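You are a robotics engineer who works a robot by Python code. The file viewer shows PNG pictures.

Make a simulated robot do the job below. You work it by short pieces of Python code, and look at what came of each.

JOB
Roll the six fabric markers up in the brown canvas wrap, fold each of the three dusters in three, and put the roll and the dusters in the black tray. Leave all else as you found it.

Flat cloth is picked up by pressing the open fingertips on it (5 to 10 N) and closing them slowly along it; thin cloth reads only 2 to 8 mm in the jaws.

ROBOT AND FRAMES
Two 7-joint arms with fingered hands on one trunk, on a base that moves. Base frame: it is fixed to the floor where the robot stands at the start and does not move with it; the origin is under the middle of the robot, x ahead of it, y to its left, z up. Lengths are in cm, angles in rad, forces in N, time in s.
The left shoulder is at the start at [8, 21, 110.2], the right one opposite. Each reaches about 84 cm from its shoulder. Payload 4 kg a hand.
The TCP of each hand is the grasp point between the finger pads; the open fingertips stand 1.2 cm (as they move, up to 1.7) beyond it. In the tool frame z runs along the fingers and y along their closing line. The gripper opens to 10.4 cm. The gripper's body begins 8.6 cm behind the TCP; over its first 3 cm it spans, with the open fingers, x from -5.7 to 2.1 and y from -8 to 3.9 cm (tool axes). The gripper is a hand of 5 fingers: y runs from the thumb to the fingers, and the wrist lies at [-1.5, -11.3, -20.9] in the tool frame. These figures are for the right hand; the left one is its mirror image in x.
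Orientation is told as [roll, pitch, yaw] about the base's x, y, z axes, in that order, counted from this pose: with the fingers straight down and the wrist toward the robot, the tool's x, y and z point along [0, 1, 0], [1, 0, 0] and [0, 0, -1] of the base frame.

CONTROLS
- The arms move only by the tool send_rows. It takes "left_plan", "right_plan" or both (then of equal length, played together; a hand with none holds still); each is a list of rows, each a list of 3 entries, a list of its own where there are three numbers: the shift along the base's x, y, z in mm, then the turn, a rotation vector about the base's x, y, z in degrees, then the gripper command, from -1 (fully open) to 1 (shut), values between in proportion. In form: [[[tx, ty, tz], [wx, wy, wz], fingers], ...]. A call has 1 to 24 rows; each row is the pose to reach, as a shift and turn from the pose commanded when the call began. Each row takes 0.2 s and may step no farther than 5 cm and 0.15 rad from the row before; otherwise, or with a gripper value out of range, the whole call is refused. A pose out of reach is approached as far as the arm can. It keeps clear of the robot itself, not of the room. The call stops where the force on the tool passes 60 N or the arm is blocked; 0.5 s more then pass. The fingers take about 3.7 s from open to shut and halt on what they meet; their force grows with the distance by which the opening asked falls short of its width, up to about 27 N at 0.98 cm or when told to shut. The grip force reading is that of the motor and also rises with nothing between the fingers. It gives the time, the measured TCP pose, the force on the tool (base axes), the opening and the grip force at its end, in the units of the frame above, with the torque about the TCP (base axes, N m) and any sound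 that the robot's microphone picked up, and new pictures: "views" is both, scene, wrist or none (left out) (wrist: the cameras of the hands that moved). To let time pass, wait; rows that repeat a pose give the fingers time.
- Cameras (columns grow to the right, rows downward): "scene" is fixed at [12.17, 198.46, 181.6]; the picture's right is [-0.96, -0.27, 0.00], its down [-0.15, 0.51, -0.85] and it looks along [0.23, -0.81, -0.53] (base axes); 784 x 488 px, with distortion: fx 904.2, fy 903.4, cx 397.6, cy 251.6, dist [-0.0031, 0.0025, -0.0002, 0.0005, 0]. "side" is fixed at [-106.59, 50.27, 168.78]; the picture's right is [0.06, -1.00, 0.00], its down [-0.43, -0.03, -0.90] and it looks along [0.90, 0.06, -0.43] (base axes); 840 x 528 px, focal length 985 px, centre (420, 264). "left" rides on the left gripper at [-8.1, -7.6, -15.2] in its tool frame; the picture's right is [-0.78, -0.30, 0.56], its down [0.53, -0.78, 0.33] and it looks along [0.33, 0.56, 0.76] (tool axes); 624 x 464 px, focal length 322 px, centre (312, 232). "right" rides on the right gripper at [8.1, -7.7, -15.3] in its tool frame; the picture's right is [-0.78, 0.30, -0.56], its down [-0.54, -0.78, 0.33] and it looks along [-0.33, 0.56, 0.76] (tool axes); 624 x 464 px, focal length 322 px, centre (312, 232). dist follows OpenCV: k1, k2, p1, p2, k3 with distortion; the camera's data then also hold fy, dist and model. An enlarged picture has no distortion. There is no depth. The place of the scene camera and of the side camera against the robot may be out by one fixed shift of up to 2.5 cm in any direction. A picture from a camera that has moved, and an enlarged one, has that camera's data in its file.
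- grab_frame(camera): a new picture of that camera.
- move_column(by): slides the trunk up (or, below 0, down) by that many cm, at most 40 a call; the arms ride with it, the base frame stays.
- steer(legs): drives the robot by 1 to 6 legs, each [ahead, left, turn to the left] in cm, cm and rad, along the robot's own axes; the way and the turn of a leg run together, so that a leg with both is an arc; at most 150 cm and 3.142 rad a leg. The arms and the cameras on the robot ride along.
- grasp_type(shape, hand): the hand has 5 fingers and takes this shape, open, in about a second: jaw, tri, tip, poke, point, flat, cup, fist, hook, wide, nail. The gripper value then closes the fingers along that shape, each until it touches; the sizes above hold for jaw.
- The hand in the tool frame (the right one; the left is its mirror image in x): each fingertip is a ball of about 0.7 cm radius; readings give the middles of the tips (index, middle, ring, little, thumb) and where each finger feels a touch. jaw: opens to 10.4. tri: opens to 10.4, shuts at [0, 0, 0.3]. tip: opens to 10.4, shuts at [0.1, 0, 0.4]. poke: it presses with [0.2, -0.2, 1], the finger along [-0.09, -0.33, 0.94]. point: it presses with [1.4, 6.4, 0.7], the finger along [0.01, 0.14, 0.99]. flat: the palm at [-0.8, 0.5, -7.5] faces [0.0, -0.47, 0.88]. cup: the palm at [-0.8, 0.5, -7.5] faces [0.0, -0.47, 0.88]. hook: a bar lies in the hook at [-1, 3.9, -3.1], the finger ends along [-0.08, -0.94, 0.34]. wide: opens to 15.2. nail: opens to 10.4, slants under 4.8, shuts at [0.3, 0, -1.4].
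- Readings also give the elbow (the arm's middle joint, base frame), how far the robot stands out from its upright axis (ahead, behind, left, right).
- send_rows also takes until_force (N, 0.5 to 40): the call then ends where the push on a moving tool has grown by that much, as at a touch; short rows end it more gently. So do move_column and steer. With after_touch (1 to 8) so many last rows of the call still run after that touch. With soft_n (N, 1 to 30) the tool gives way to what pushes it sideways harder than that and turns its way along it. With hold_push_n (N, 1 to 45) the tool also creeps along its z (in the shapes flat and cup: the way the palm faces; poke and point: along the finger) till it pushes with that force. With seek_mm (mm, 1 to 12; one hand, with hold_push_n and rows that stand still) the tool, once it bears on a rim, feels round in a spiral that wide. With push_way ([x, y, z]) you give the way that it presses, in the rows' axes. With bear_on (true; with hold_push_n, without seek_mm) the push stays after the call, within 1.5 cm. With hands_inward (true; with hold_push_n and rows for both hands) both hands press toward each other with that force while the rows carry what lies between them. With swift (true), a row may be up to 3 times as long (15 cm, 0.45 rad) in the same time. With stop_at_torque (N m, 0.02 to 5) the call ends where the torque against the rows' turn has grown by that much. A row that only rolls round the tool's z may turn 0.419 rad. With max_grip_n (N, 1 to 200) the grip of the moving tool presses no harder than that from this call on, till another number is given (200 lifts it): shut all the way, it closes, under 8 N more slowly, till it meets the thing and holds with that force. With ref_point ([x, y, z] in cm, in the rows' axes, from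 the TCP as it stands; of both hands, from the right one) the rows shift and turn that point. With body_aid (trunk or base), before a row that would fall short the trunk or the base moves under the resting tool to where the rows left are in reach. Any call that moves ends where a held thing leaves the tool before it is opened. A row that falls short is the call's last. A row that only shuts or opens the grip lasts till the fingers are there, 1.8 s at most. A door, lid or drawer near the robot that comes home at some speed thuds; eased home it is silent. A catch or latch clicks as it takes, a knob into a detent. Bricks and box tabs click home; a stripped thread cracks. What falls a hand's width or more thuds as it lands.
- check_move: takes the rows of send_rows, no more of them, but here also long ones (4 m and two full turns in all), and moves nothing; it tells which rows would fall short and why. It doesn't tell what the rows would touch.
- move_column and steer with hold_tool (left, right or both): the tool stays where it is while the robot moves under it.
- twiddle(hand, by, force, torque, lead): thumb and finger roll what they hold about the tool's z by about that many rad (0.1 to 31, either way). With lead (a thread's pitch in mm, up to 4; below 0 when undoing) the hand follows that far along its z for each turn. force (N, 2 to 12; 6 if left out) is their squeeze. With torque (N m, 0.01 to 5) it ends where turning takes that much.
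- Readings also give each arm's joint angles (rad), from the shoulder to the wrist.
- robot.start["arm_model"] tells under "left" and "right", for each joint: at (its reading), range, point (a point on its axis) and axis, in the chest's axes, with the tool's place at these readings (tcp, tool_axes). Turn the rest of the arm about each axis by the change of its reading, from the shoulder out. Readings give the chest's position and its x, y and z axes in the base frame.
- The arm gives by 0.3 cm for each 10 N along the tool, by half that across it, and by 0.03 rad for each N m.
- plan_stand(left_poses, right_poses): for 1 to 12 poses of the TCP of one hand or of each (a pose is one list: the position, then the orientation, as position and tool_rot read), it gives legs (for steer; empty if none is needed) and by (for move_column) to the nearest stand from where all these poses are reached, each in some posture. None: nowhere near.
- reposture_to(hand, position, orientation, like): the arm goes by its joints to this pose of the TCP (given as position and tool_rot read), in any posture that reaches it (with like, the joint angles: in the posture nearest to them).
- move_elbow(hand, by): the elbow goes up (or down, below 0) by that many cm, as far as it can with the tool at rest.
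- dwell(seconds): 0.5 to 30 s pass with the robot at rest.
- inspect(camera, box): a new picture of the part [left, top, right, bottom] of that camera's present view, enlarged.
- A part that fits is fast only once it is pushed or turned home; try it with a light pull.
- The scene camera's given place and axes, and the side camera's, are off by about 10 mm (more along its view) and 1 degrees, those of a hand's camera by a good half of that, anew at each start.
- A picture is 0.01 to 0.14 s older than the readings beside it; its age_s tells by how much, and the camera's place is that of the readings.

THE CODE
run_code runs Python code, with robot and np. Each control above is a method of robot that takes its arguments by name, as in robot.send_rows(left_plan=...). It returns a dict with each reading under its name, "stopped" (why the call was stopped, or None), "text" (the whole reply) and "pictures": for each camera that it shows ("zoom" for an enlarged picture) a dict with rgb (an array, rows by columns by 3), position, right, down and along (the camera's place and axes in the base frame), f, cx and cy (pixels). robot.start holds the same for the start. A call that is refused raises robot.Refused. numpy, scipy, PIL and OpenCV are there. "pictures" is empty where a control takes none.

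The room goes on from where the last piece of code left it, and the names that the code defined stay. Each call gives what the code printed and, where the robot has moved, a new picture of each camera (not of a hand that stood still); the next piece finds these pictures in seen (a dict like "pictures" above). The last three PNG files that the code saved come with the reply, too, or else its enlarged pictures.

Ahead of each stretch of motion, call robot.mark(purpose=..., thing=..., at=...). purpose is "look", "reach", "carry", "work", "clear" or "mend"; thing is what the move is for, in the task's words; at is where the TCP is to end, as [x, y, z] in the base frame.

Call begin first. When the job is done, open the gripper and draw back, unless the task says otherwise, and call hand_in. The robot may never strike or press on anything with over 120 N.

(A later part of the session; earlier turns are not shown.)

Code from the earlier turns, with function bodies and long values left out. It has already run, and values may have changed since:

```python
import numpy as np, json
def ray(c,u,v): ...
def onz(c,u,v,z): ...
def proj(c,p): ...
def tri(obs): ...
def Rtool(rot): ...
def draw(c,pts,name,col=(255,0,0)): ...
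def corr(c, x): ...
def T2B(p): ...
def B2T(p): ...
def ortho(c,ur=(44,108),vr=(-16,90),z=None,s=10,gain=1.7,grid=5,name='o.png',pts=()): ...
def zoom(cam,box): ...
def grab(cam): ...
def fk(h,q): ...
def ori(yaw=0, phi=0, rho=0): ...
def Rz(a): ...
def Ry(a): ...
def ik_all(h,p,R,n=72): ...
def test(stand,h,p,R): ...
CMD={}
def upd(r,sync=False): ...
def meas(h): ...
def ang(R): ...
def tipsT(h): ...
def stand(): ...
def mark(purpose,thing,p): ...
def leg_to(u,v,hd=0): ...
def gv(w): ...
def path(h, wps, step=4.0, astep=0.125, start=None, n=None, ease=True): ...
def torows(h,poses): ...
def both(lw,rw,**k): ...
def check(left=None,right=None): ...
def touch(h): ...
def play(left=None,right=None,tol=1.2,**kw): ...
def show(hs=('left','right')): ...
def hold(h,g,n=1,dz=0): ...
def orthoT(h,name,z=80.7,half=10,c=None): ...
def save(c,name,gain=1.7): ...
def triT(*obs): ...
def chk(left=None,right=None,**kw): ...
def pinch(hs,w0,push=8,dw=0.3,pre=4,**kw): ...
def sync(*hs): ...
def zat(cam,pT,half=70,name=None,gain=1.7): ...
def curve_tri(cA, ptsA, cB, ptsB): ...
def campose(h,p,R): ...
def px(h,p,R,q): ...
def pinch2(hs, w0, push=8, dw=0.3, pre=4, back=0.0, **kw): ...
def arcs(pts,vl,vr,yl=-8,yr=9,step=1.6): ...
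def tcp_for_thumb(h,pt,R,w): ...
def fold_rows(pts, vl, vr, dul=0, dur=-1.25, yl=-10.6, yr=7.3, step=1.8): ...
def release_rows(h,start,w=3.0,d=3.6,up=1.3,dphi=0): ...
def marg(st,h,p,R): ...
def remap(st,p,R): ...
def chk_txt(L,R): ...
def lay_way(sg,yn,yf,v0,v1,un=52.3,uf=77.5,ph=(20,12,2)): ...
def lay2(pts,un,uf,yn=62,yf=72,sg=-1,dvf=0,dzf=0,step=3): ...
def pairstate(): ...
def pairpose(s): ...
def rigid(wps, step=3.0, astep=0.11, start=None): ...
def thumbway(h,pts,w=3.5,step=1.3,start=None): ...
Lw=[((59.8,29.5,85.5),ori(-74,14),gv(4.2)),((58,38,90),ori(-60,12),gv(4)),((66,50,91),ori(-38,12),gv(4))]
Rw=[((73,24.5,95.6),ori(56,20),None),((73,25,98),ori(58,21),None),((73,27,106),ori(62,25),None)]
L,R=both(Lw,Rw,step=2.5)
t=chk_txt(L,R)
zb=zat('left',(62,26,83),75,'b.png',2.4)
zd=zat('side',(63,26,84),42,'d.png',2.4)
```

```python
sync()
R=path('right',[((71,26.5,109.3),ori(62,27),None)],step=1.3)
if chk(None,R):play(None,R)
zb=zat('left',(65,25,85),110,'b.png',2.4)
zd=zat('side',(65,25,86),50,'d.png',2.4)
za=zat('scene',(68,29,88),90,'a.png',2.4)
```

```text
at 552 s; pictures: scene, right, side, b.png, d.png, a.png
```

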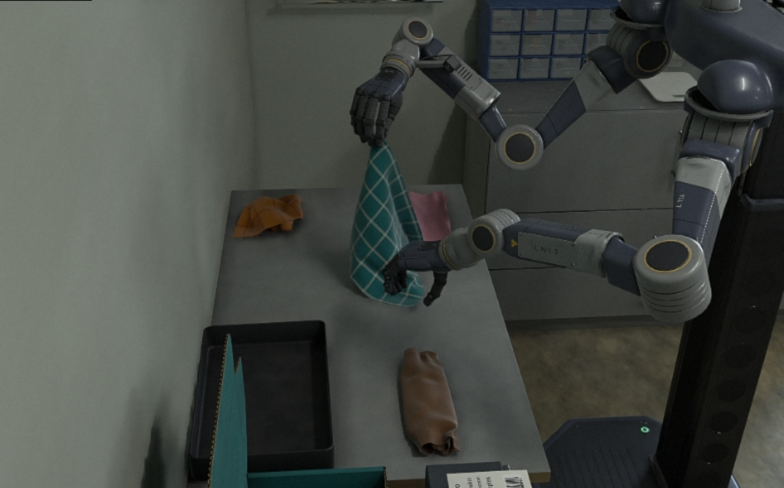

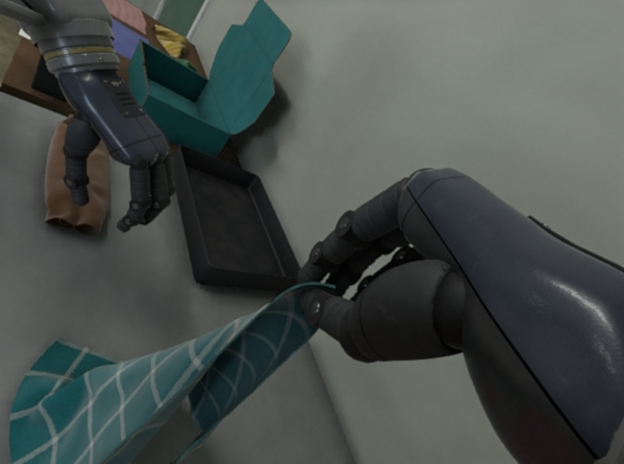

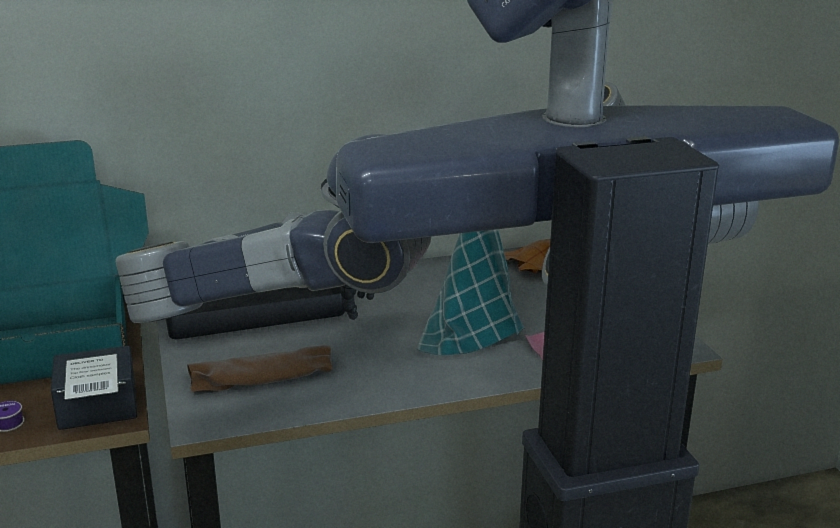

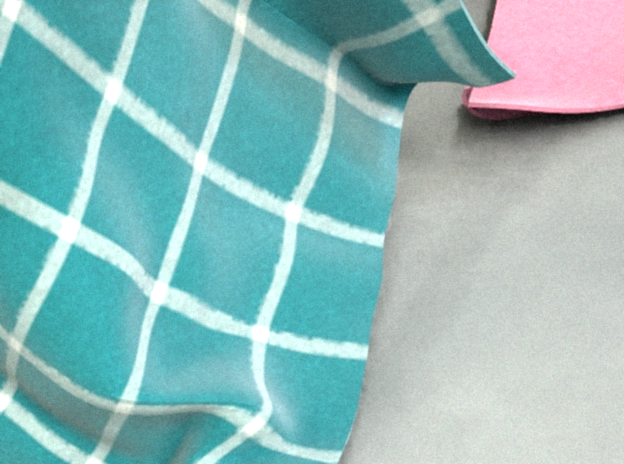

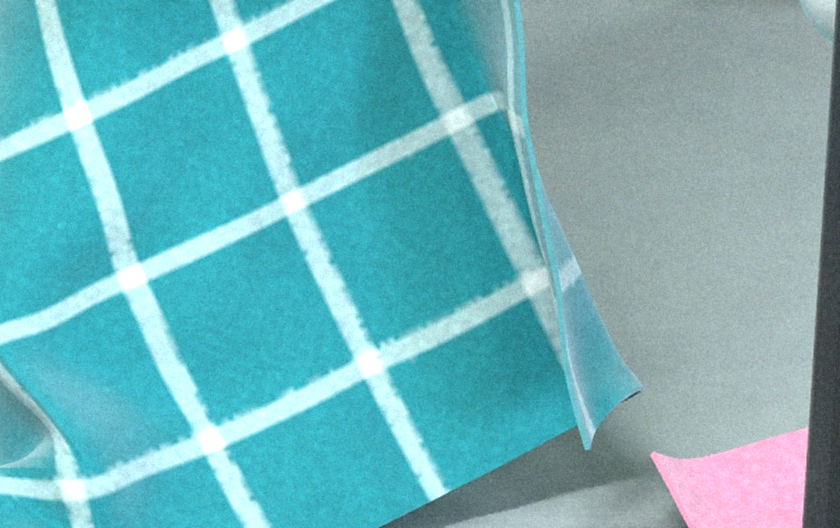

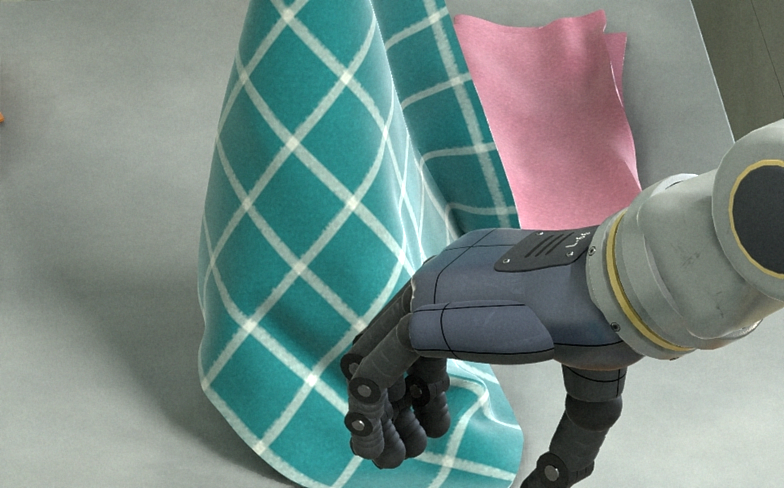

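```python
C_=triT((zb,516,76),(zd,587,450));print('C',C_)
print('fold end',triT((zb,412,86),(zd,641,390)))
print('s7 edge',triT((zb,460,3),(zd,558,290)))
print('s7 cross',triT((zb,428,17),(zd,565,280)))
print('s7 body1',triT((zb,331,78),(zd,535,281)))
print('s7 body2',triT((zb,294,212),(zd,370,363)))
print('body edge',triT((zb,384,241),(zd,436,495)))
print('s6 body1',triT((zb,241,20),(zd,457,120)))
st=tuple(stand())
for y,f,r in [(-75,10,0),(-75,10,25),(-75,10,40),(-60,15,30),(45,20,-30),(60,15,-30),(30,25,-30)]:
    print(y,f,r,test(st,'left',(63.5,22,84.5),ori(y,f,r)))
```

```text
C (array([60.88, 22.52, 83.8 ]), [0.42, 0.42])
fold end (array([64.33, 19.99, 82.74]), [0.12, 0.12])
s7 edge (array([61.7 , 23.14, 87.02]), [0.15, 0.15])
s7 cross (array([62.63, 22.62, 86.63]), [0.07, 0.07])
s7 body1 (array([65.45, 22.12, 85.15]), [0.12, 0.12])
s7 body2 (array([65.47, 25.84, 83.64]), [0.07, 0.07])
body edge (array([63.73, 24.88, 81.19]), [0.08, 0.08])
s6 body1 (array([66.61, 23.63, 88.67]), [0.11, 0.11])
-75 10 0 D51 m1.20 sw49 ez104
-75 10 25 D46 m1.31 sw40 ez99
-75 10 40 D45 m1.37 sw9 ez95
-60 15 30 D45 m1.31 sw9 ez95
45 20 -30 D53 m0.44 sw49 ez102
60 15 -30 D56 m0.37 sw40 ez103
30 25 -30 D49 m0.86 sw9 ez95
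at 552 s; pictures: none, as the robot has not moved
```

```python
zb=zat('left',(63,23,85),80,'b.png',2.4)
zd=zat('side',(63,23,85),40,'d.png',2.4)
P=np.array([62.2,22.0,85.0]);Q=ori(-95,14,36)
Lg=path('left',[((58,38,91),ori(-70,13,18),gv(4.5)),((56.5,25,87.5),ori(-93,14,34),gv(4.5)),((59,22.4,85.8),Q,gv(4.3)),(P,Q,gv(4.0))],step=2.6)
lw=[((58,27,94),ori(-85,14,20),1),((52,48,106.5),ori(-75,14,0),1),((52,44,101),ori(-75,12,0),1),((52,33,89),ori(-75,6,0),1),((52,25,82.5),ori(-75,0,0),1)]
rw=[((76,30,108),ori(62,27),1),((78.5,48,106.5),ori(62,27),1),((78.5,44,101),ori(62,27),1),((78.5,33,89),ori(62,30),1),((78.5,24,82.5),ori(62,33),1)]
L2=path('left',lw,start=Lg[-1],step=3.5,n=26);R2=path('right',rw,step=3.5,n=26)
print(len(Lg),chk_txt(Lg,hold('right',1,len(Lg))))
print(chk_txt(Lg+L2,hold('right',1,len(Lg))+R2))
```

```text
15 every row is in reach
every row is in reach
at 554 s; pictures: scene, side, b.png, d.png
```

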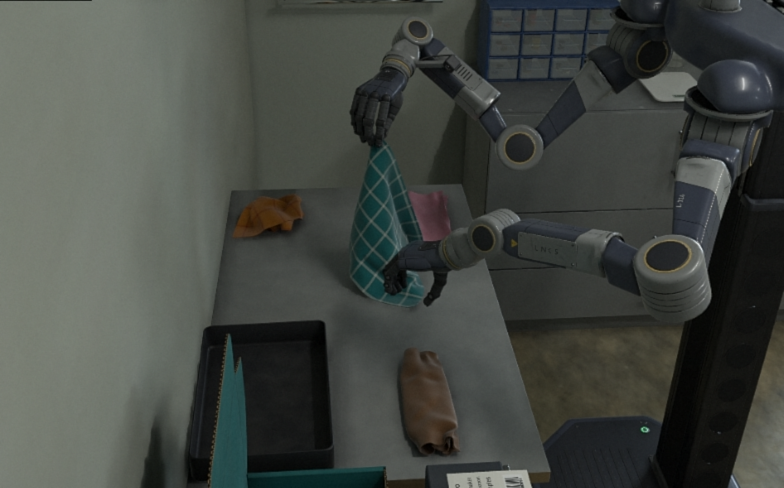

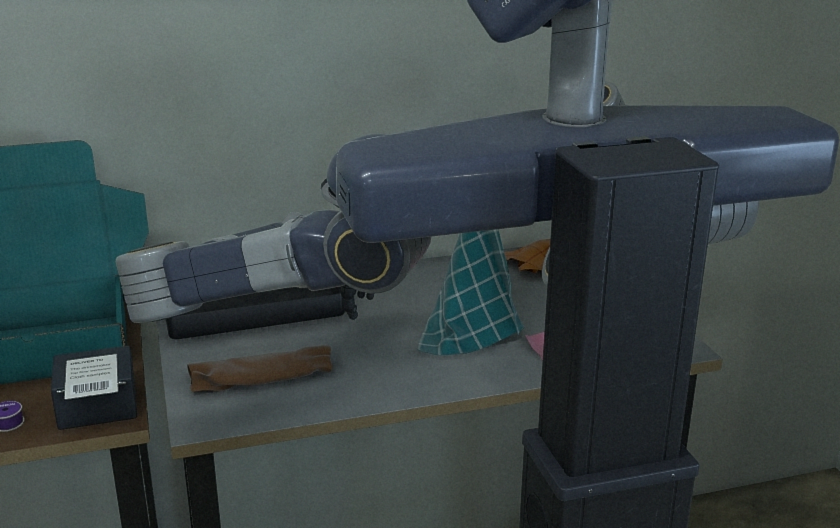

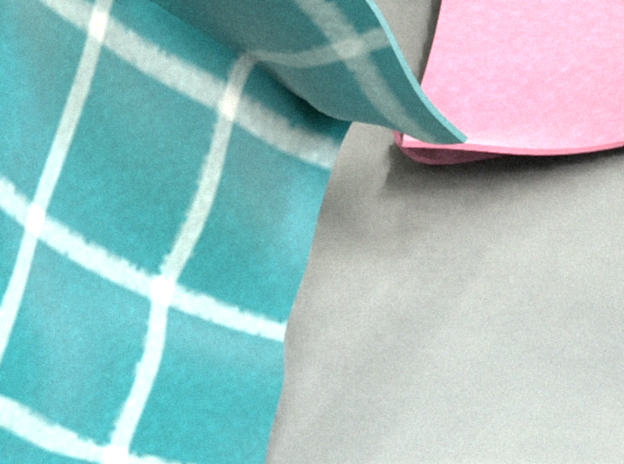

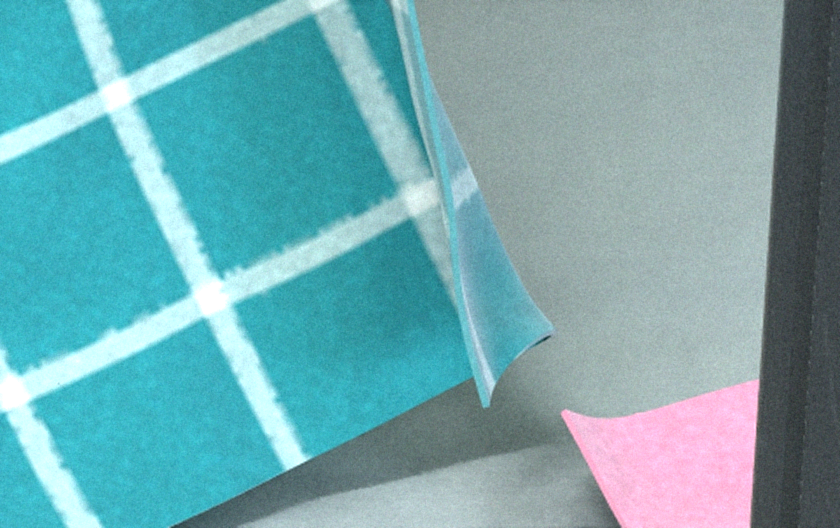

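```python
C_=triT((zb,467,140),(zd,486,407));print('C',C_)
e7=triT((zb,390,35),(zd,448,205));print(e7)
fe=triT((zb,352,122),(zd,553,333));print(fe)
up=e7[0]-C_[0];up/=np.linalg.norm(up);ac=fe[0]-C_[0];ac/=np.linalg.norm(ac)
P=C_[0]+1.5*up+1.3*ac;print(P,np.cross(up,ac))
P=P-Q[:,2]*0.3
mark('reach','teal duster',P)
Lg=path('left',[((58,38,91),ori(-70,13,18),gv(4.5)),((56.5,25,87.5),ori(-93,14,34),gv(4.5)),(P+[-3.2,0.3,0.7],Q,gv(4.3)),(P,Q,gv(4.0))],step=2.6)
if chk(Lg):play(Lg)
show(['left']);print(tipsT('left'))
zb=zat('left',(62.5,22,85),90,'b.png',2.4)
zd=zat('side',(63,23,85),40,'d.png',2.4)
za=zat('scene',(63,23,85),45,'a.png',2.4)
```

```text
C (array([60.98, 22.54, 83.41]), [0.08, 0.08])
(array([61.82, 23.14, 86.72]), [0.12, 0.12])
(array([63.75, 20.25, 82.89]), [0.06, 0.06])
[62.33 21.98 84.66] [ 0.58  0.76 -0.28]
t 558.0 stand [ 11.52  36.67 123.1   -0.23]
  l [62.11 22.13 84.81] [-94.6   13.92  35.92] gap 4.0 grip 0.1 F [-0.92  1.29 -1.  ] elb [ 44.54  66.09 108.3 ] q [ 0.26  1.04 -1.82  1.34  0.41 -0.23  0.02]
[[61.64 19.33 84.75]
 [63.03 19.54 85.76]
 [64.14 19.55 86.94]
 [64.67 19.91 89.  ]
 [62.4  24.78 83.85]]
at 558 s; pictures: scene, left, side, b.png, d.png, a.png
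```

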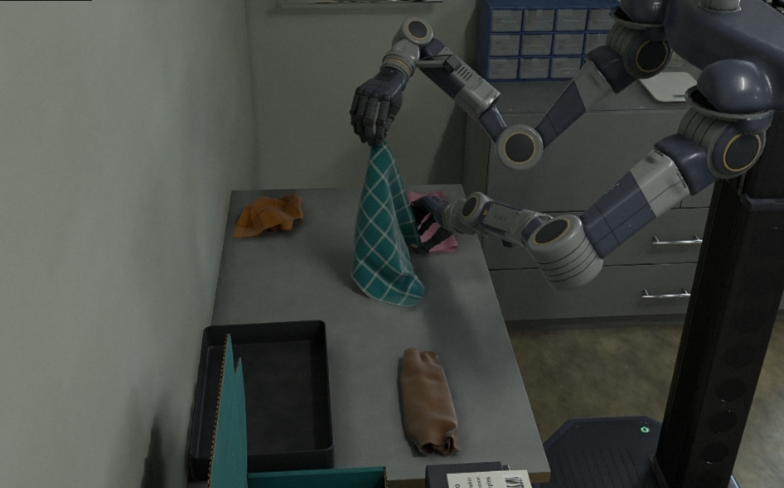

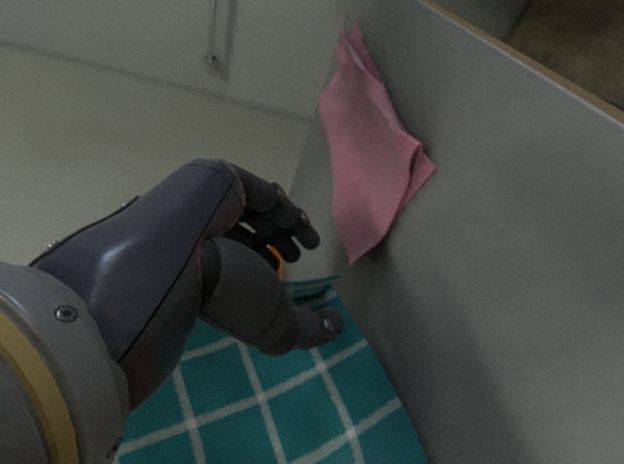

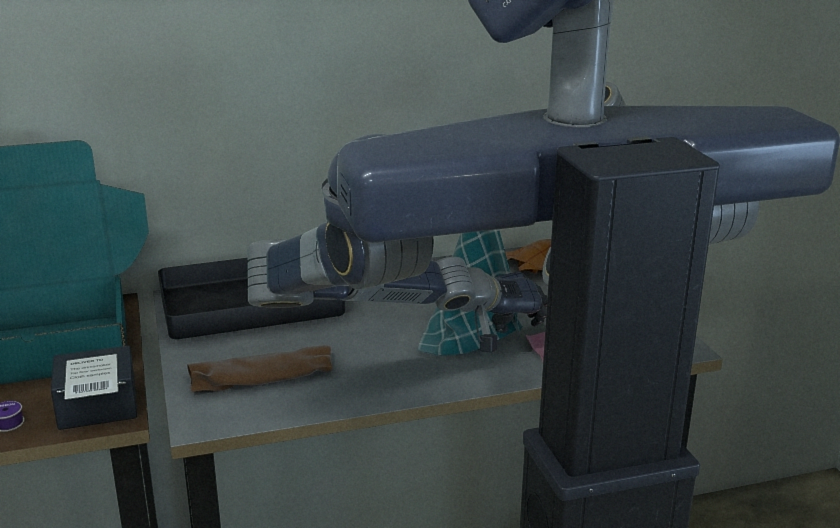

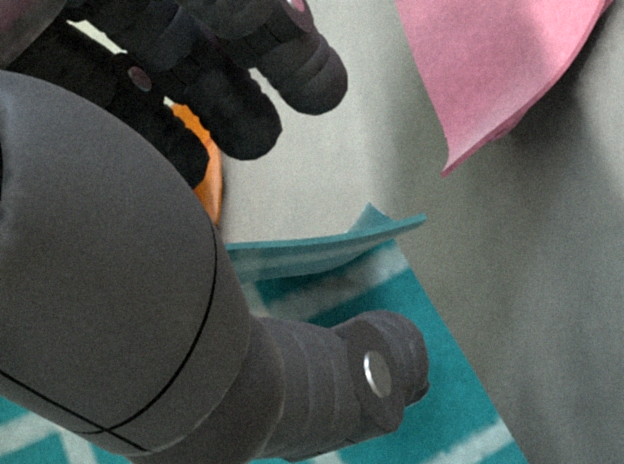

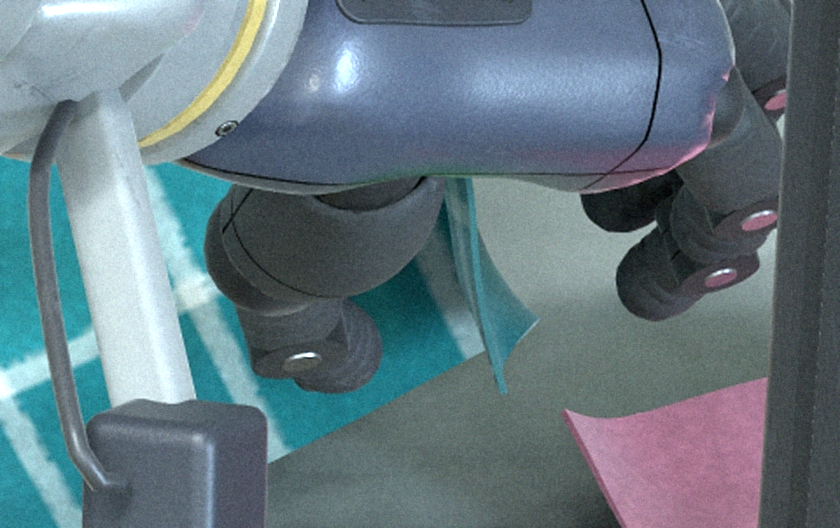

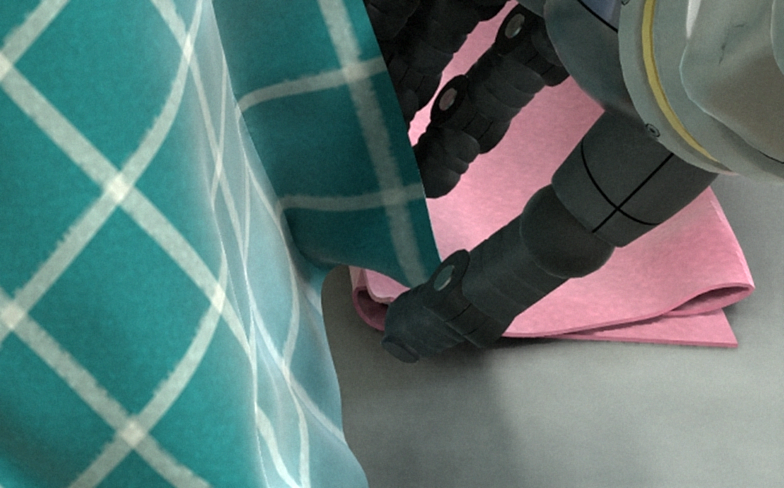

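```python
C2=triT((zb,427,217),(zd,503,392));print(C2)
sync('left');p,Rr=CMD['left']
d=np.clip(C2[0]-C_[0],-1,1)*np.array([1,0.5,1])+(P-p)*0.8;print(d)
rows=[(p+d*min(1,k/3),Rr,gv(4.0*(1-k/9))) for k in range(1,10)];rows+=[(rows[-1][0],Rr,1)]
play(rows,max_grip_n=14);show(['left'])
zb=zat('left',(62.5,22,85),90,'b.png',2.4)
zd=zat('side',(63,23,85),40,'d.png',2.4)
za=zat('scene',(63,23,85),45,'a.png',2.4)
```

```text
(array([61.82, 21.91, 83.06]), [0.01, 0.01])
[ 0.89 -0.37 -0.28]
  > ['left_mean force: [-1.43, 1.94, -0.72]', 'right_mean force: [-0.43, -0.04, -0.01]']
t 562.7 stand [ 11.52  36.67 123.1   -0.23]
  l [62.99 21.75 84.56] [-94.6   13.92  35.92] gap 0.0 grip 14.5 F [-0.67  2.26 -0.5 ] elb [ 45.03  65.38 108.7 ] q [ 0.22  1.05 -1.82  1.29  0.44 -0.2   0.02]
at 563 s; pictures: scene, left, side, b.png, d.png, a.png
```

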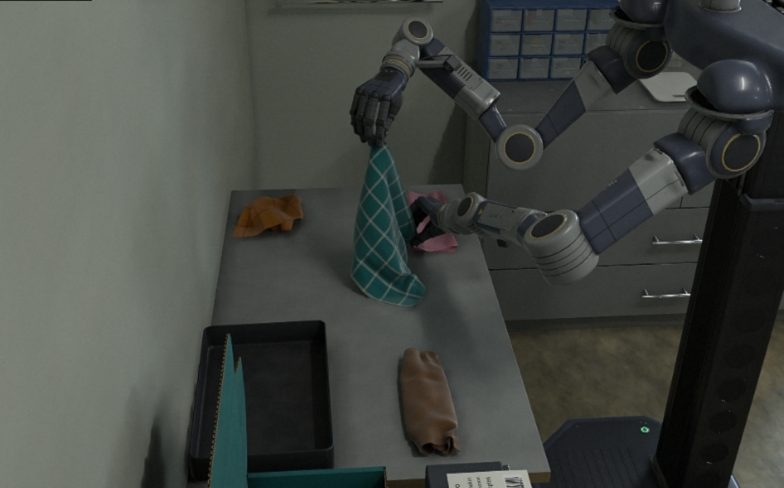

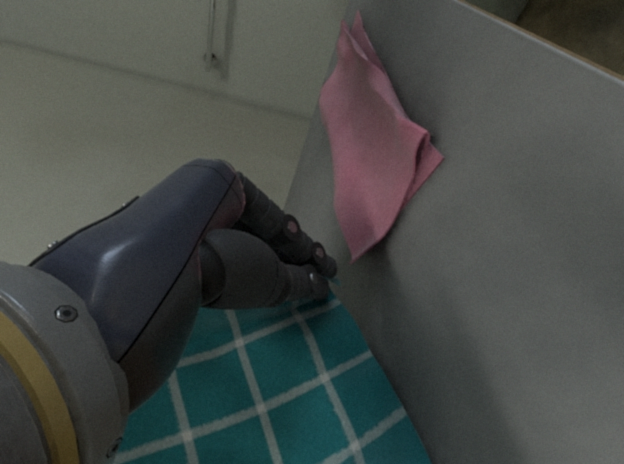

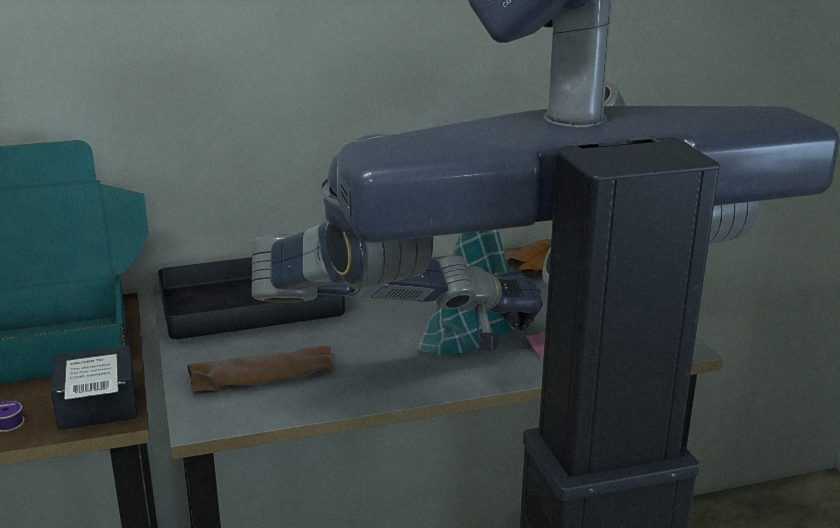

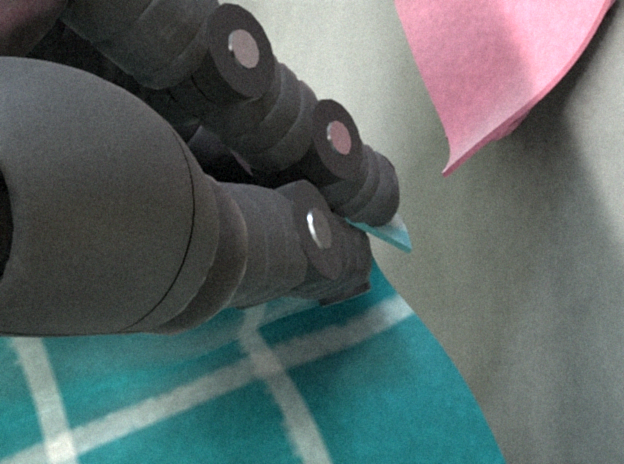

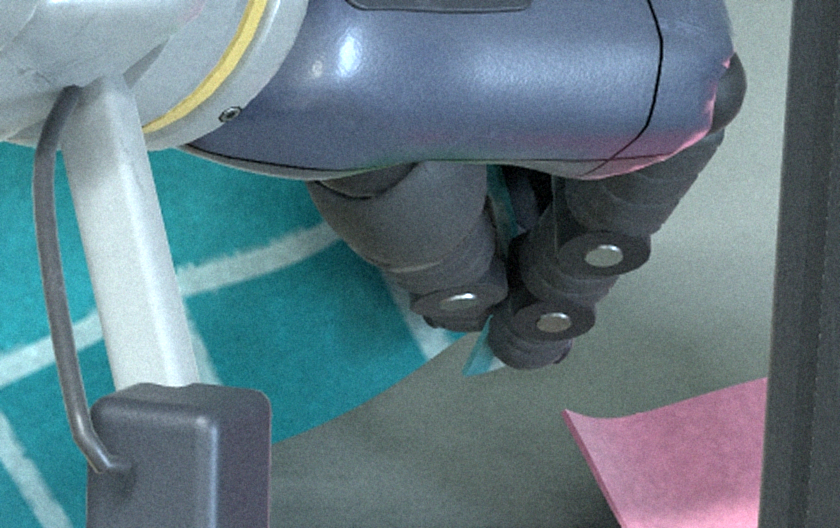

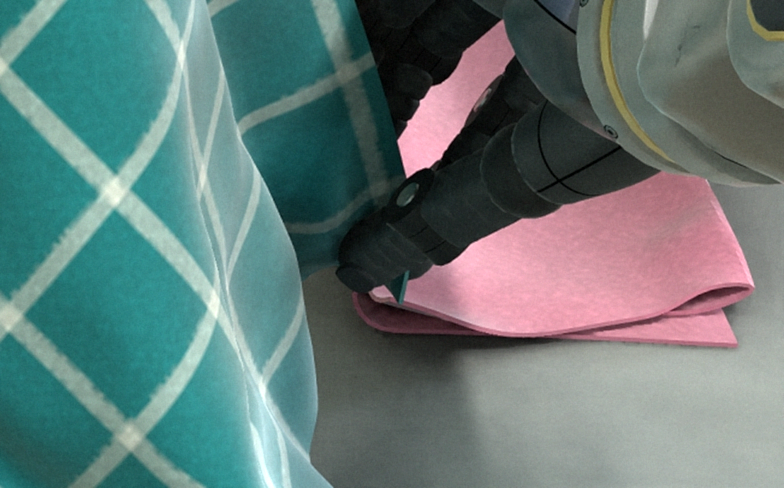

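```python
def tie(L,R,dmax):
    out=[]
    for (pl,Ql,gl),(pr,Qr,gr) in zip(L,R):
        d=pl-pr;n=np.linalg.norm(d)
        out.append((pr+d*min(1,dmax/n),Ql,gl))
    return out
sync()
mark('carry','teal duster',(51.8,49,107))
lw=[((60,23.5,88),ori(-92,14,32),1),((55,33,98),ori(-84,14,16),1),((51.8,49,107),ori(-78,14,0),1)]
rw=[((72.5,27.5,109.3),ori(62,27),1),((76.5,35,108.5),ori(62,27),1),((78.2,49,107),ori(62,27),1)]
L,R=both(lw,rw,step=2.5);L=tie(L,R,26.4)
print([round(np.linalg.norm(a[0]-b[0]),1) for a,b in zip(L,R)])
t=chk_txt(L,R);print(len(L),t)
if t.startswith('every'):play(L,R)
show()
za=zat('scene',(65,49,95),140,'a.png',2.4)
save(grab('left'),'b.png',2.4);save(grab('right'),'c.png',2.4)
```

```text
[np.float64(26.1), np.float64(25.8), np.float64(25.4), np.float64(25.1), np.float64(24.8), np.float64(24.7), np.float64(24.6), np.float64(24.5), np.float64(24.6), np.float64(24.7), np.float64(24.9), np.float64(25.2), np.float64(25.5), np.float64(25.8), np.float64(26.1), np.float64(26.3), np.float64(26.4)]
17 every row is in reach
t 566.9 stand [ 11.52  36.67 123.03  -0.23]
  l [ 51.83  49.09 107.02] [-78.16  14.32   0.17] gap 0.0 grip 13.5 F [ 3.19  0.87 -1.3 ] elb [ 28.54  86.55 124.6 ] q [ 1.22  1.62 -1.54  1.94  2.26 -0.89 -0.86]
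  r [ 78.17  49.17 107.01] [62.33 26.81 -0.17] gap 0.21 grip 14.3 F [-2.25 -1.52 -0.5 ] elb [ 42.6  28.4 108.6] q [-0.47  1.13  0.43  0.86  0.48 -1.23 -0.96]
at 567 s; pictures: scene, right, left, side, a.png, b.png, c.png
```

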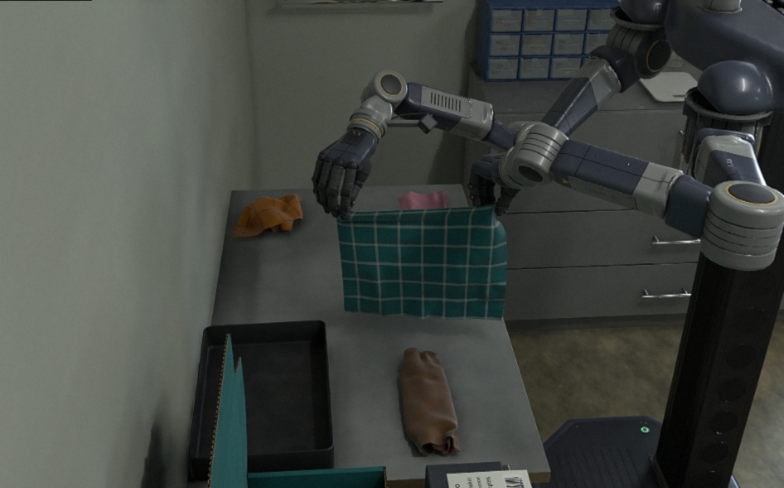

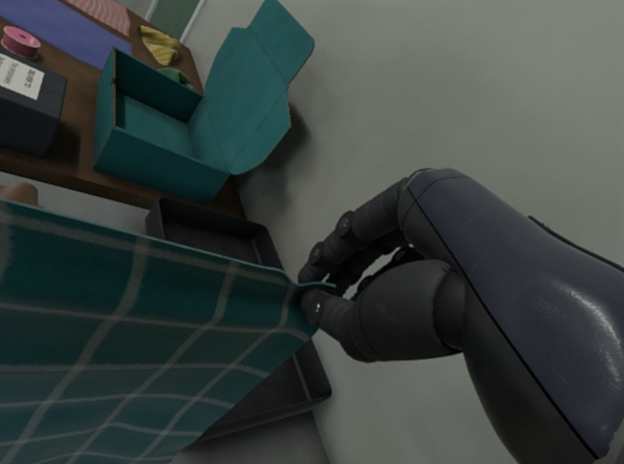

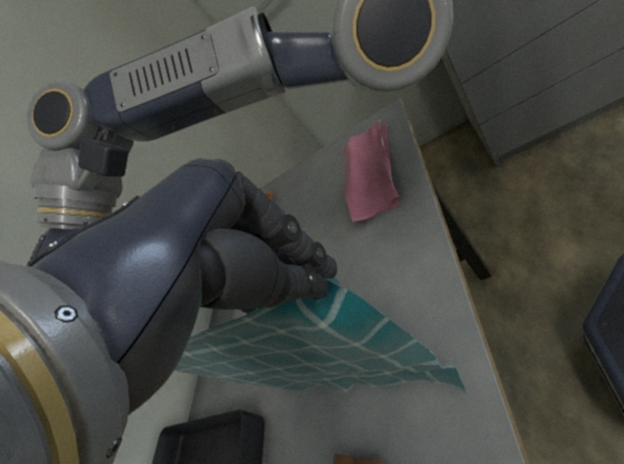

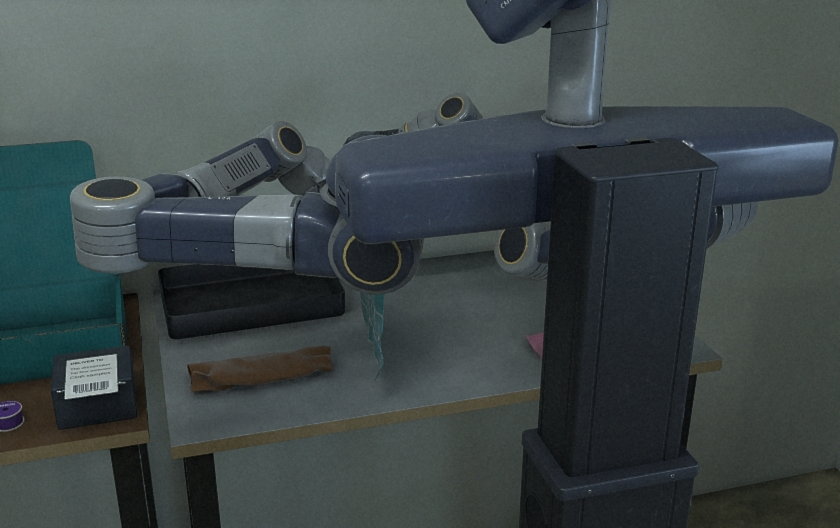

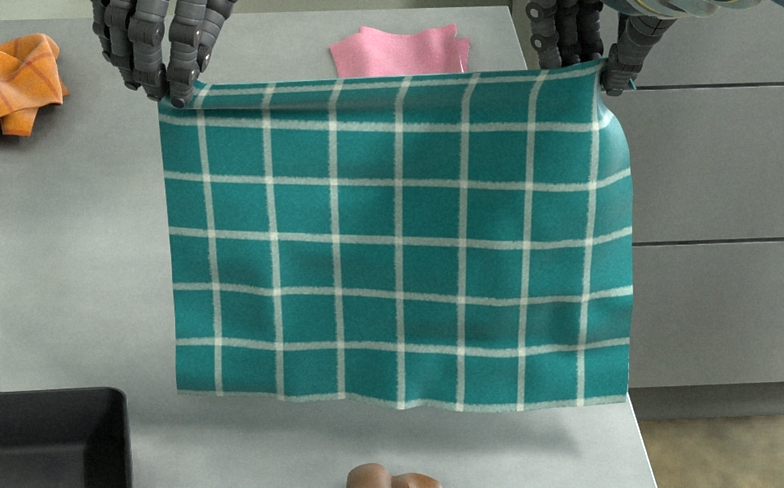

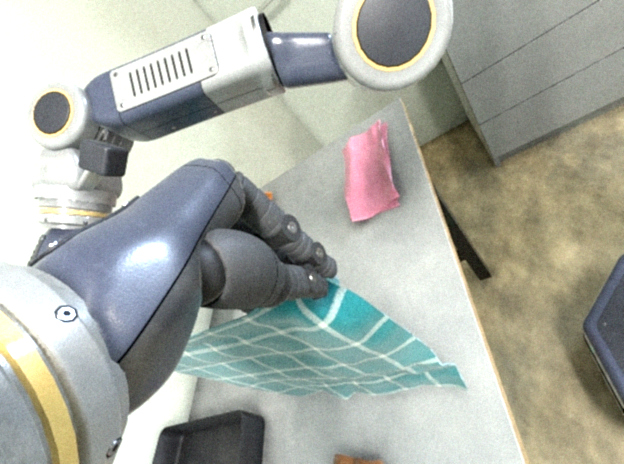

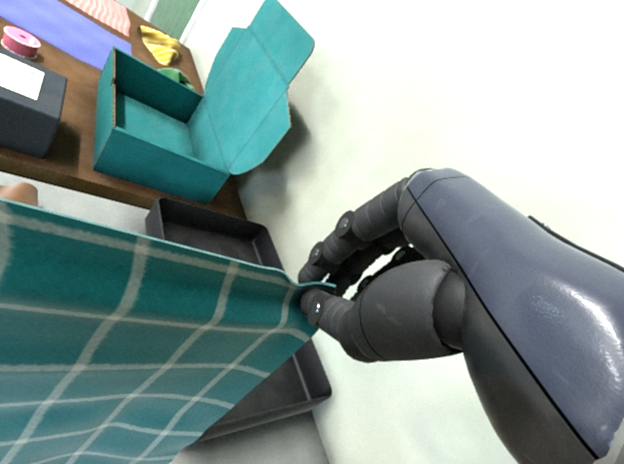

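```python
sync()
mark('work','teal duster',(51.7,27.5,82.4))
pts=[(51.5,104.3,13,27),(51.6,102.3,13,27),(46.5,97.6,11,27),(37,89,6,30),(30.5,84.2,1,33),(27.3,82.4,-3,35)]
L,R=both([((51.75,v,z),ori(-80,fl),1) for v,z,fl,fr in pts],[((78.0,v-0.3*(z<90),z+0.25*(z<83)),ori(62+8*(z<90),fr),1) for v,z,fl,fr in pts],step=2.6)
L=tie(L,R,26.3)
t=chk_txt(L,R);print(len(L),t)
if t.startswith('every'):play(L,R)
show()
ortho(zoom('scene',[130,170,640,488]),name='o.png')
save(grab('left'),'b.png',2.2);save(grab('right'),'c.png',2.2)
```

```text
16 right hand would fall short: row 15, 16 (row 15: joint 4 at its end (1 is at the shoulder); short by 1.4 cm and 0.017 rad; the last pose is in reach with the trunk moved by -15.0 cm; with body_aid the robot looks for a place from which the rows are in reach)
t 566.9 stand [ 11.52  36.67 123.03  -0.23]
  l [ 51.83  49.09 107.02] [-78.16  14.32   0.17] gap 0.0 grip 13.5 F [ 3.19  0.87 -1.3 ] elb [ 28.54  86.55 124.6 ] q [ 1.22  1.62 -1.54  1.94  2.26 -0.89 -0.86]
  r [ 78.17  49.17 107.01] [62.33 26.81 -0.17] gap 0.21 grip 14.3 F [-2.25 -1.52 -0.5 ] elb [ 42.6  28.4 108.6] q [-0.47  1.13  0.43  0.86  0.48 -1.23 -0.96]
at 568 s; pictures: scene, side, o.png, b.png, c.png
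```

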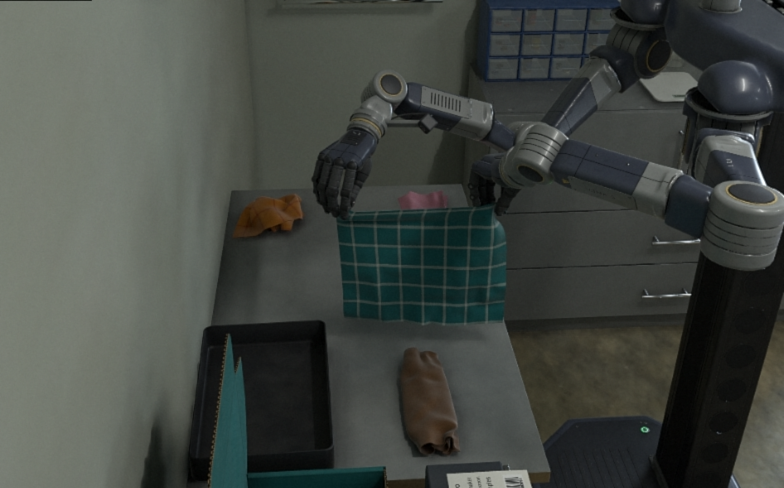

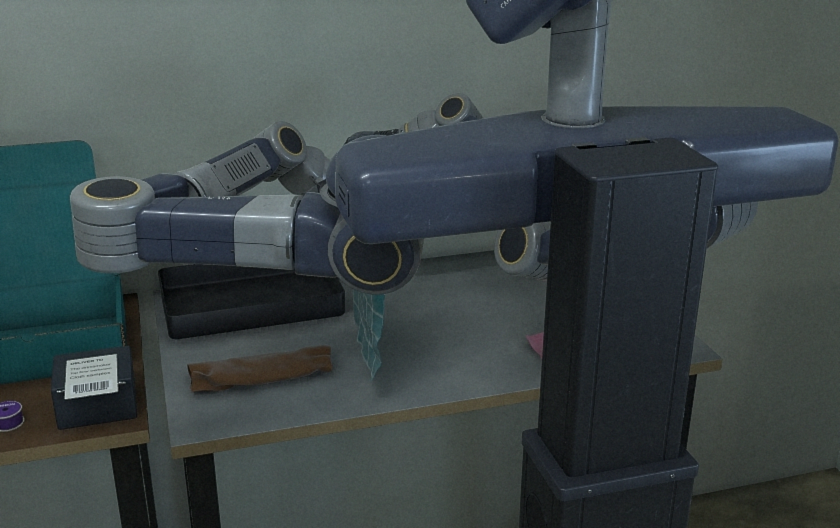

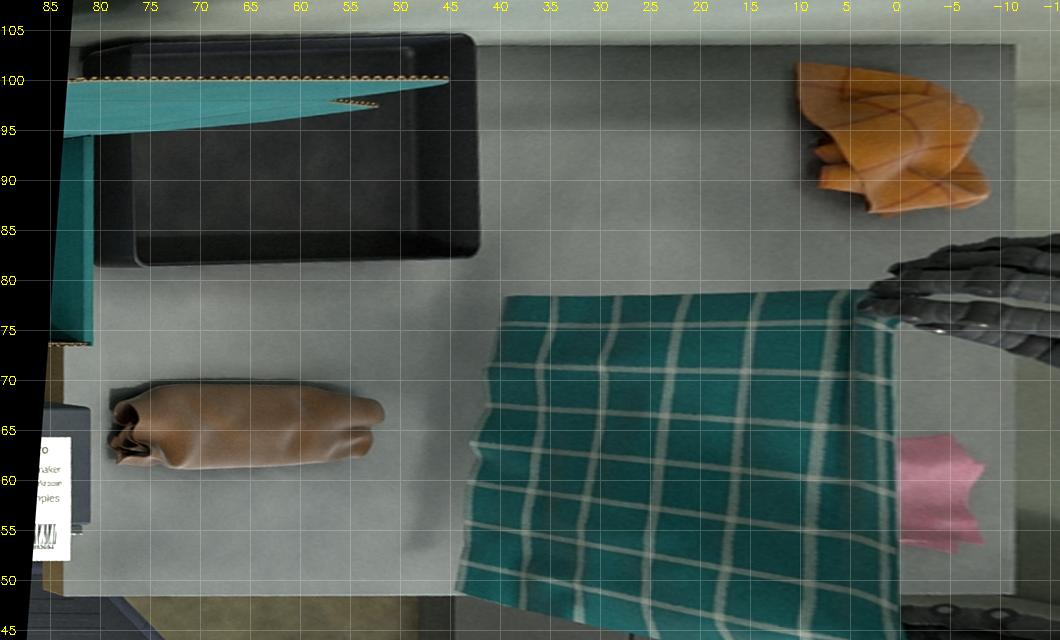

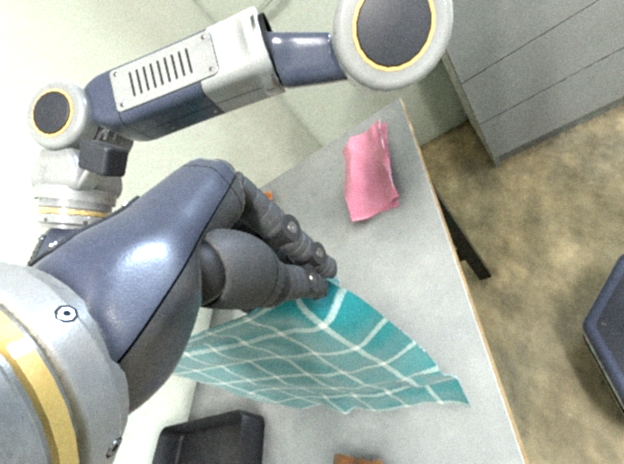

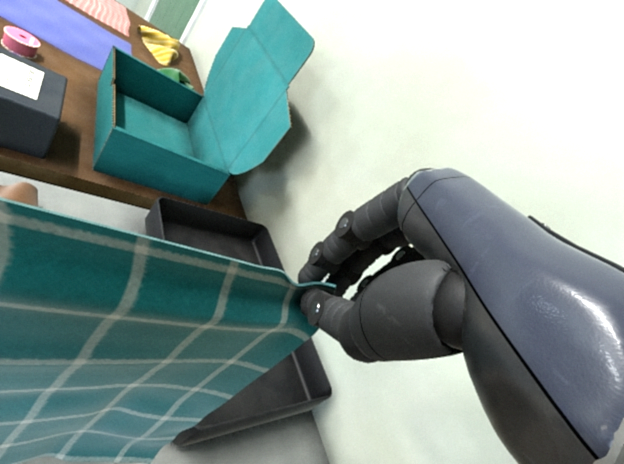

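```python
for yr in (62,58,54):
    L,R=both([((51.75,v,z),ori(-80,fl),1) for v,z,fl,fr in pts],[((77.9,v-0.3*(z<90),z+0.25*(z<83)),ori(yr if z<90 else 62,fr),1) for v,z,fl,fr in pts],step=2.6)
    L=tie(L,R,26.2)
    t=chk_txt(L,R);print(yr,len(L),t[:160])
    if t.startswith('every'):play(L,R);break
show()
ortho(zoom('scene',[130,170,640,488]),name='o.png')
save(grab('left'),'b.png',2.2);save(grab('right'),'c.png',2.2)
```

```text
62 16 every row is in reach
t 575.2 stand [ 11.52  36.67 123.14  -0.23]
  l [51.74 27.22 82.36] [-80.16  -2.92   0.  ] gap 0.0 grip 14.2 F [ 1.64  2.49 -1.6 ] elb [ 49.38  62.43 120.9 ] q [ 0.11  1.46 -2.17  1.46  1.47 -0.37  0.04]
  r [77.92 26.96 82.66] [61.59 35.12  0.11] gap 0.21 grip 13.9 F [-2.13  0.88  1.3 ] elb [ 41.62  15.99 102.9 ] q [ 0.04  0.89  0.63  0.36  0.84 -1.25 -1.88]
at 575 s; pictures: scene, right, left, side, o.png, b.png, c.png
```

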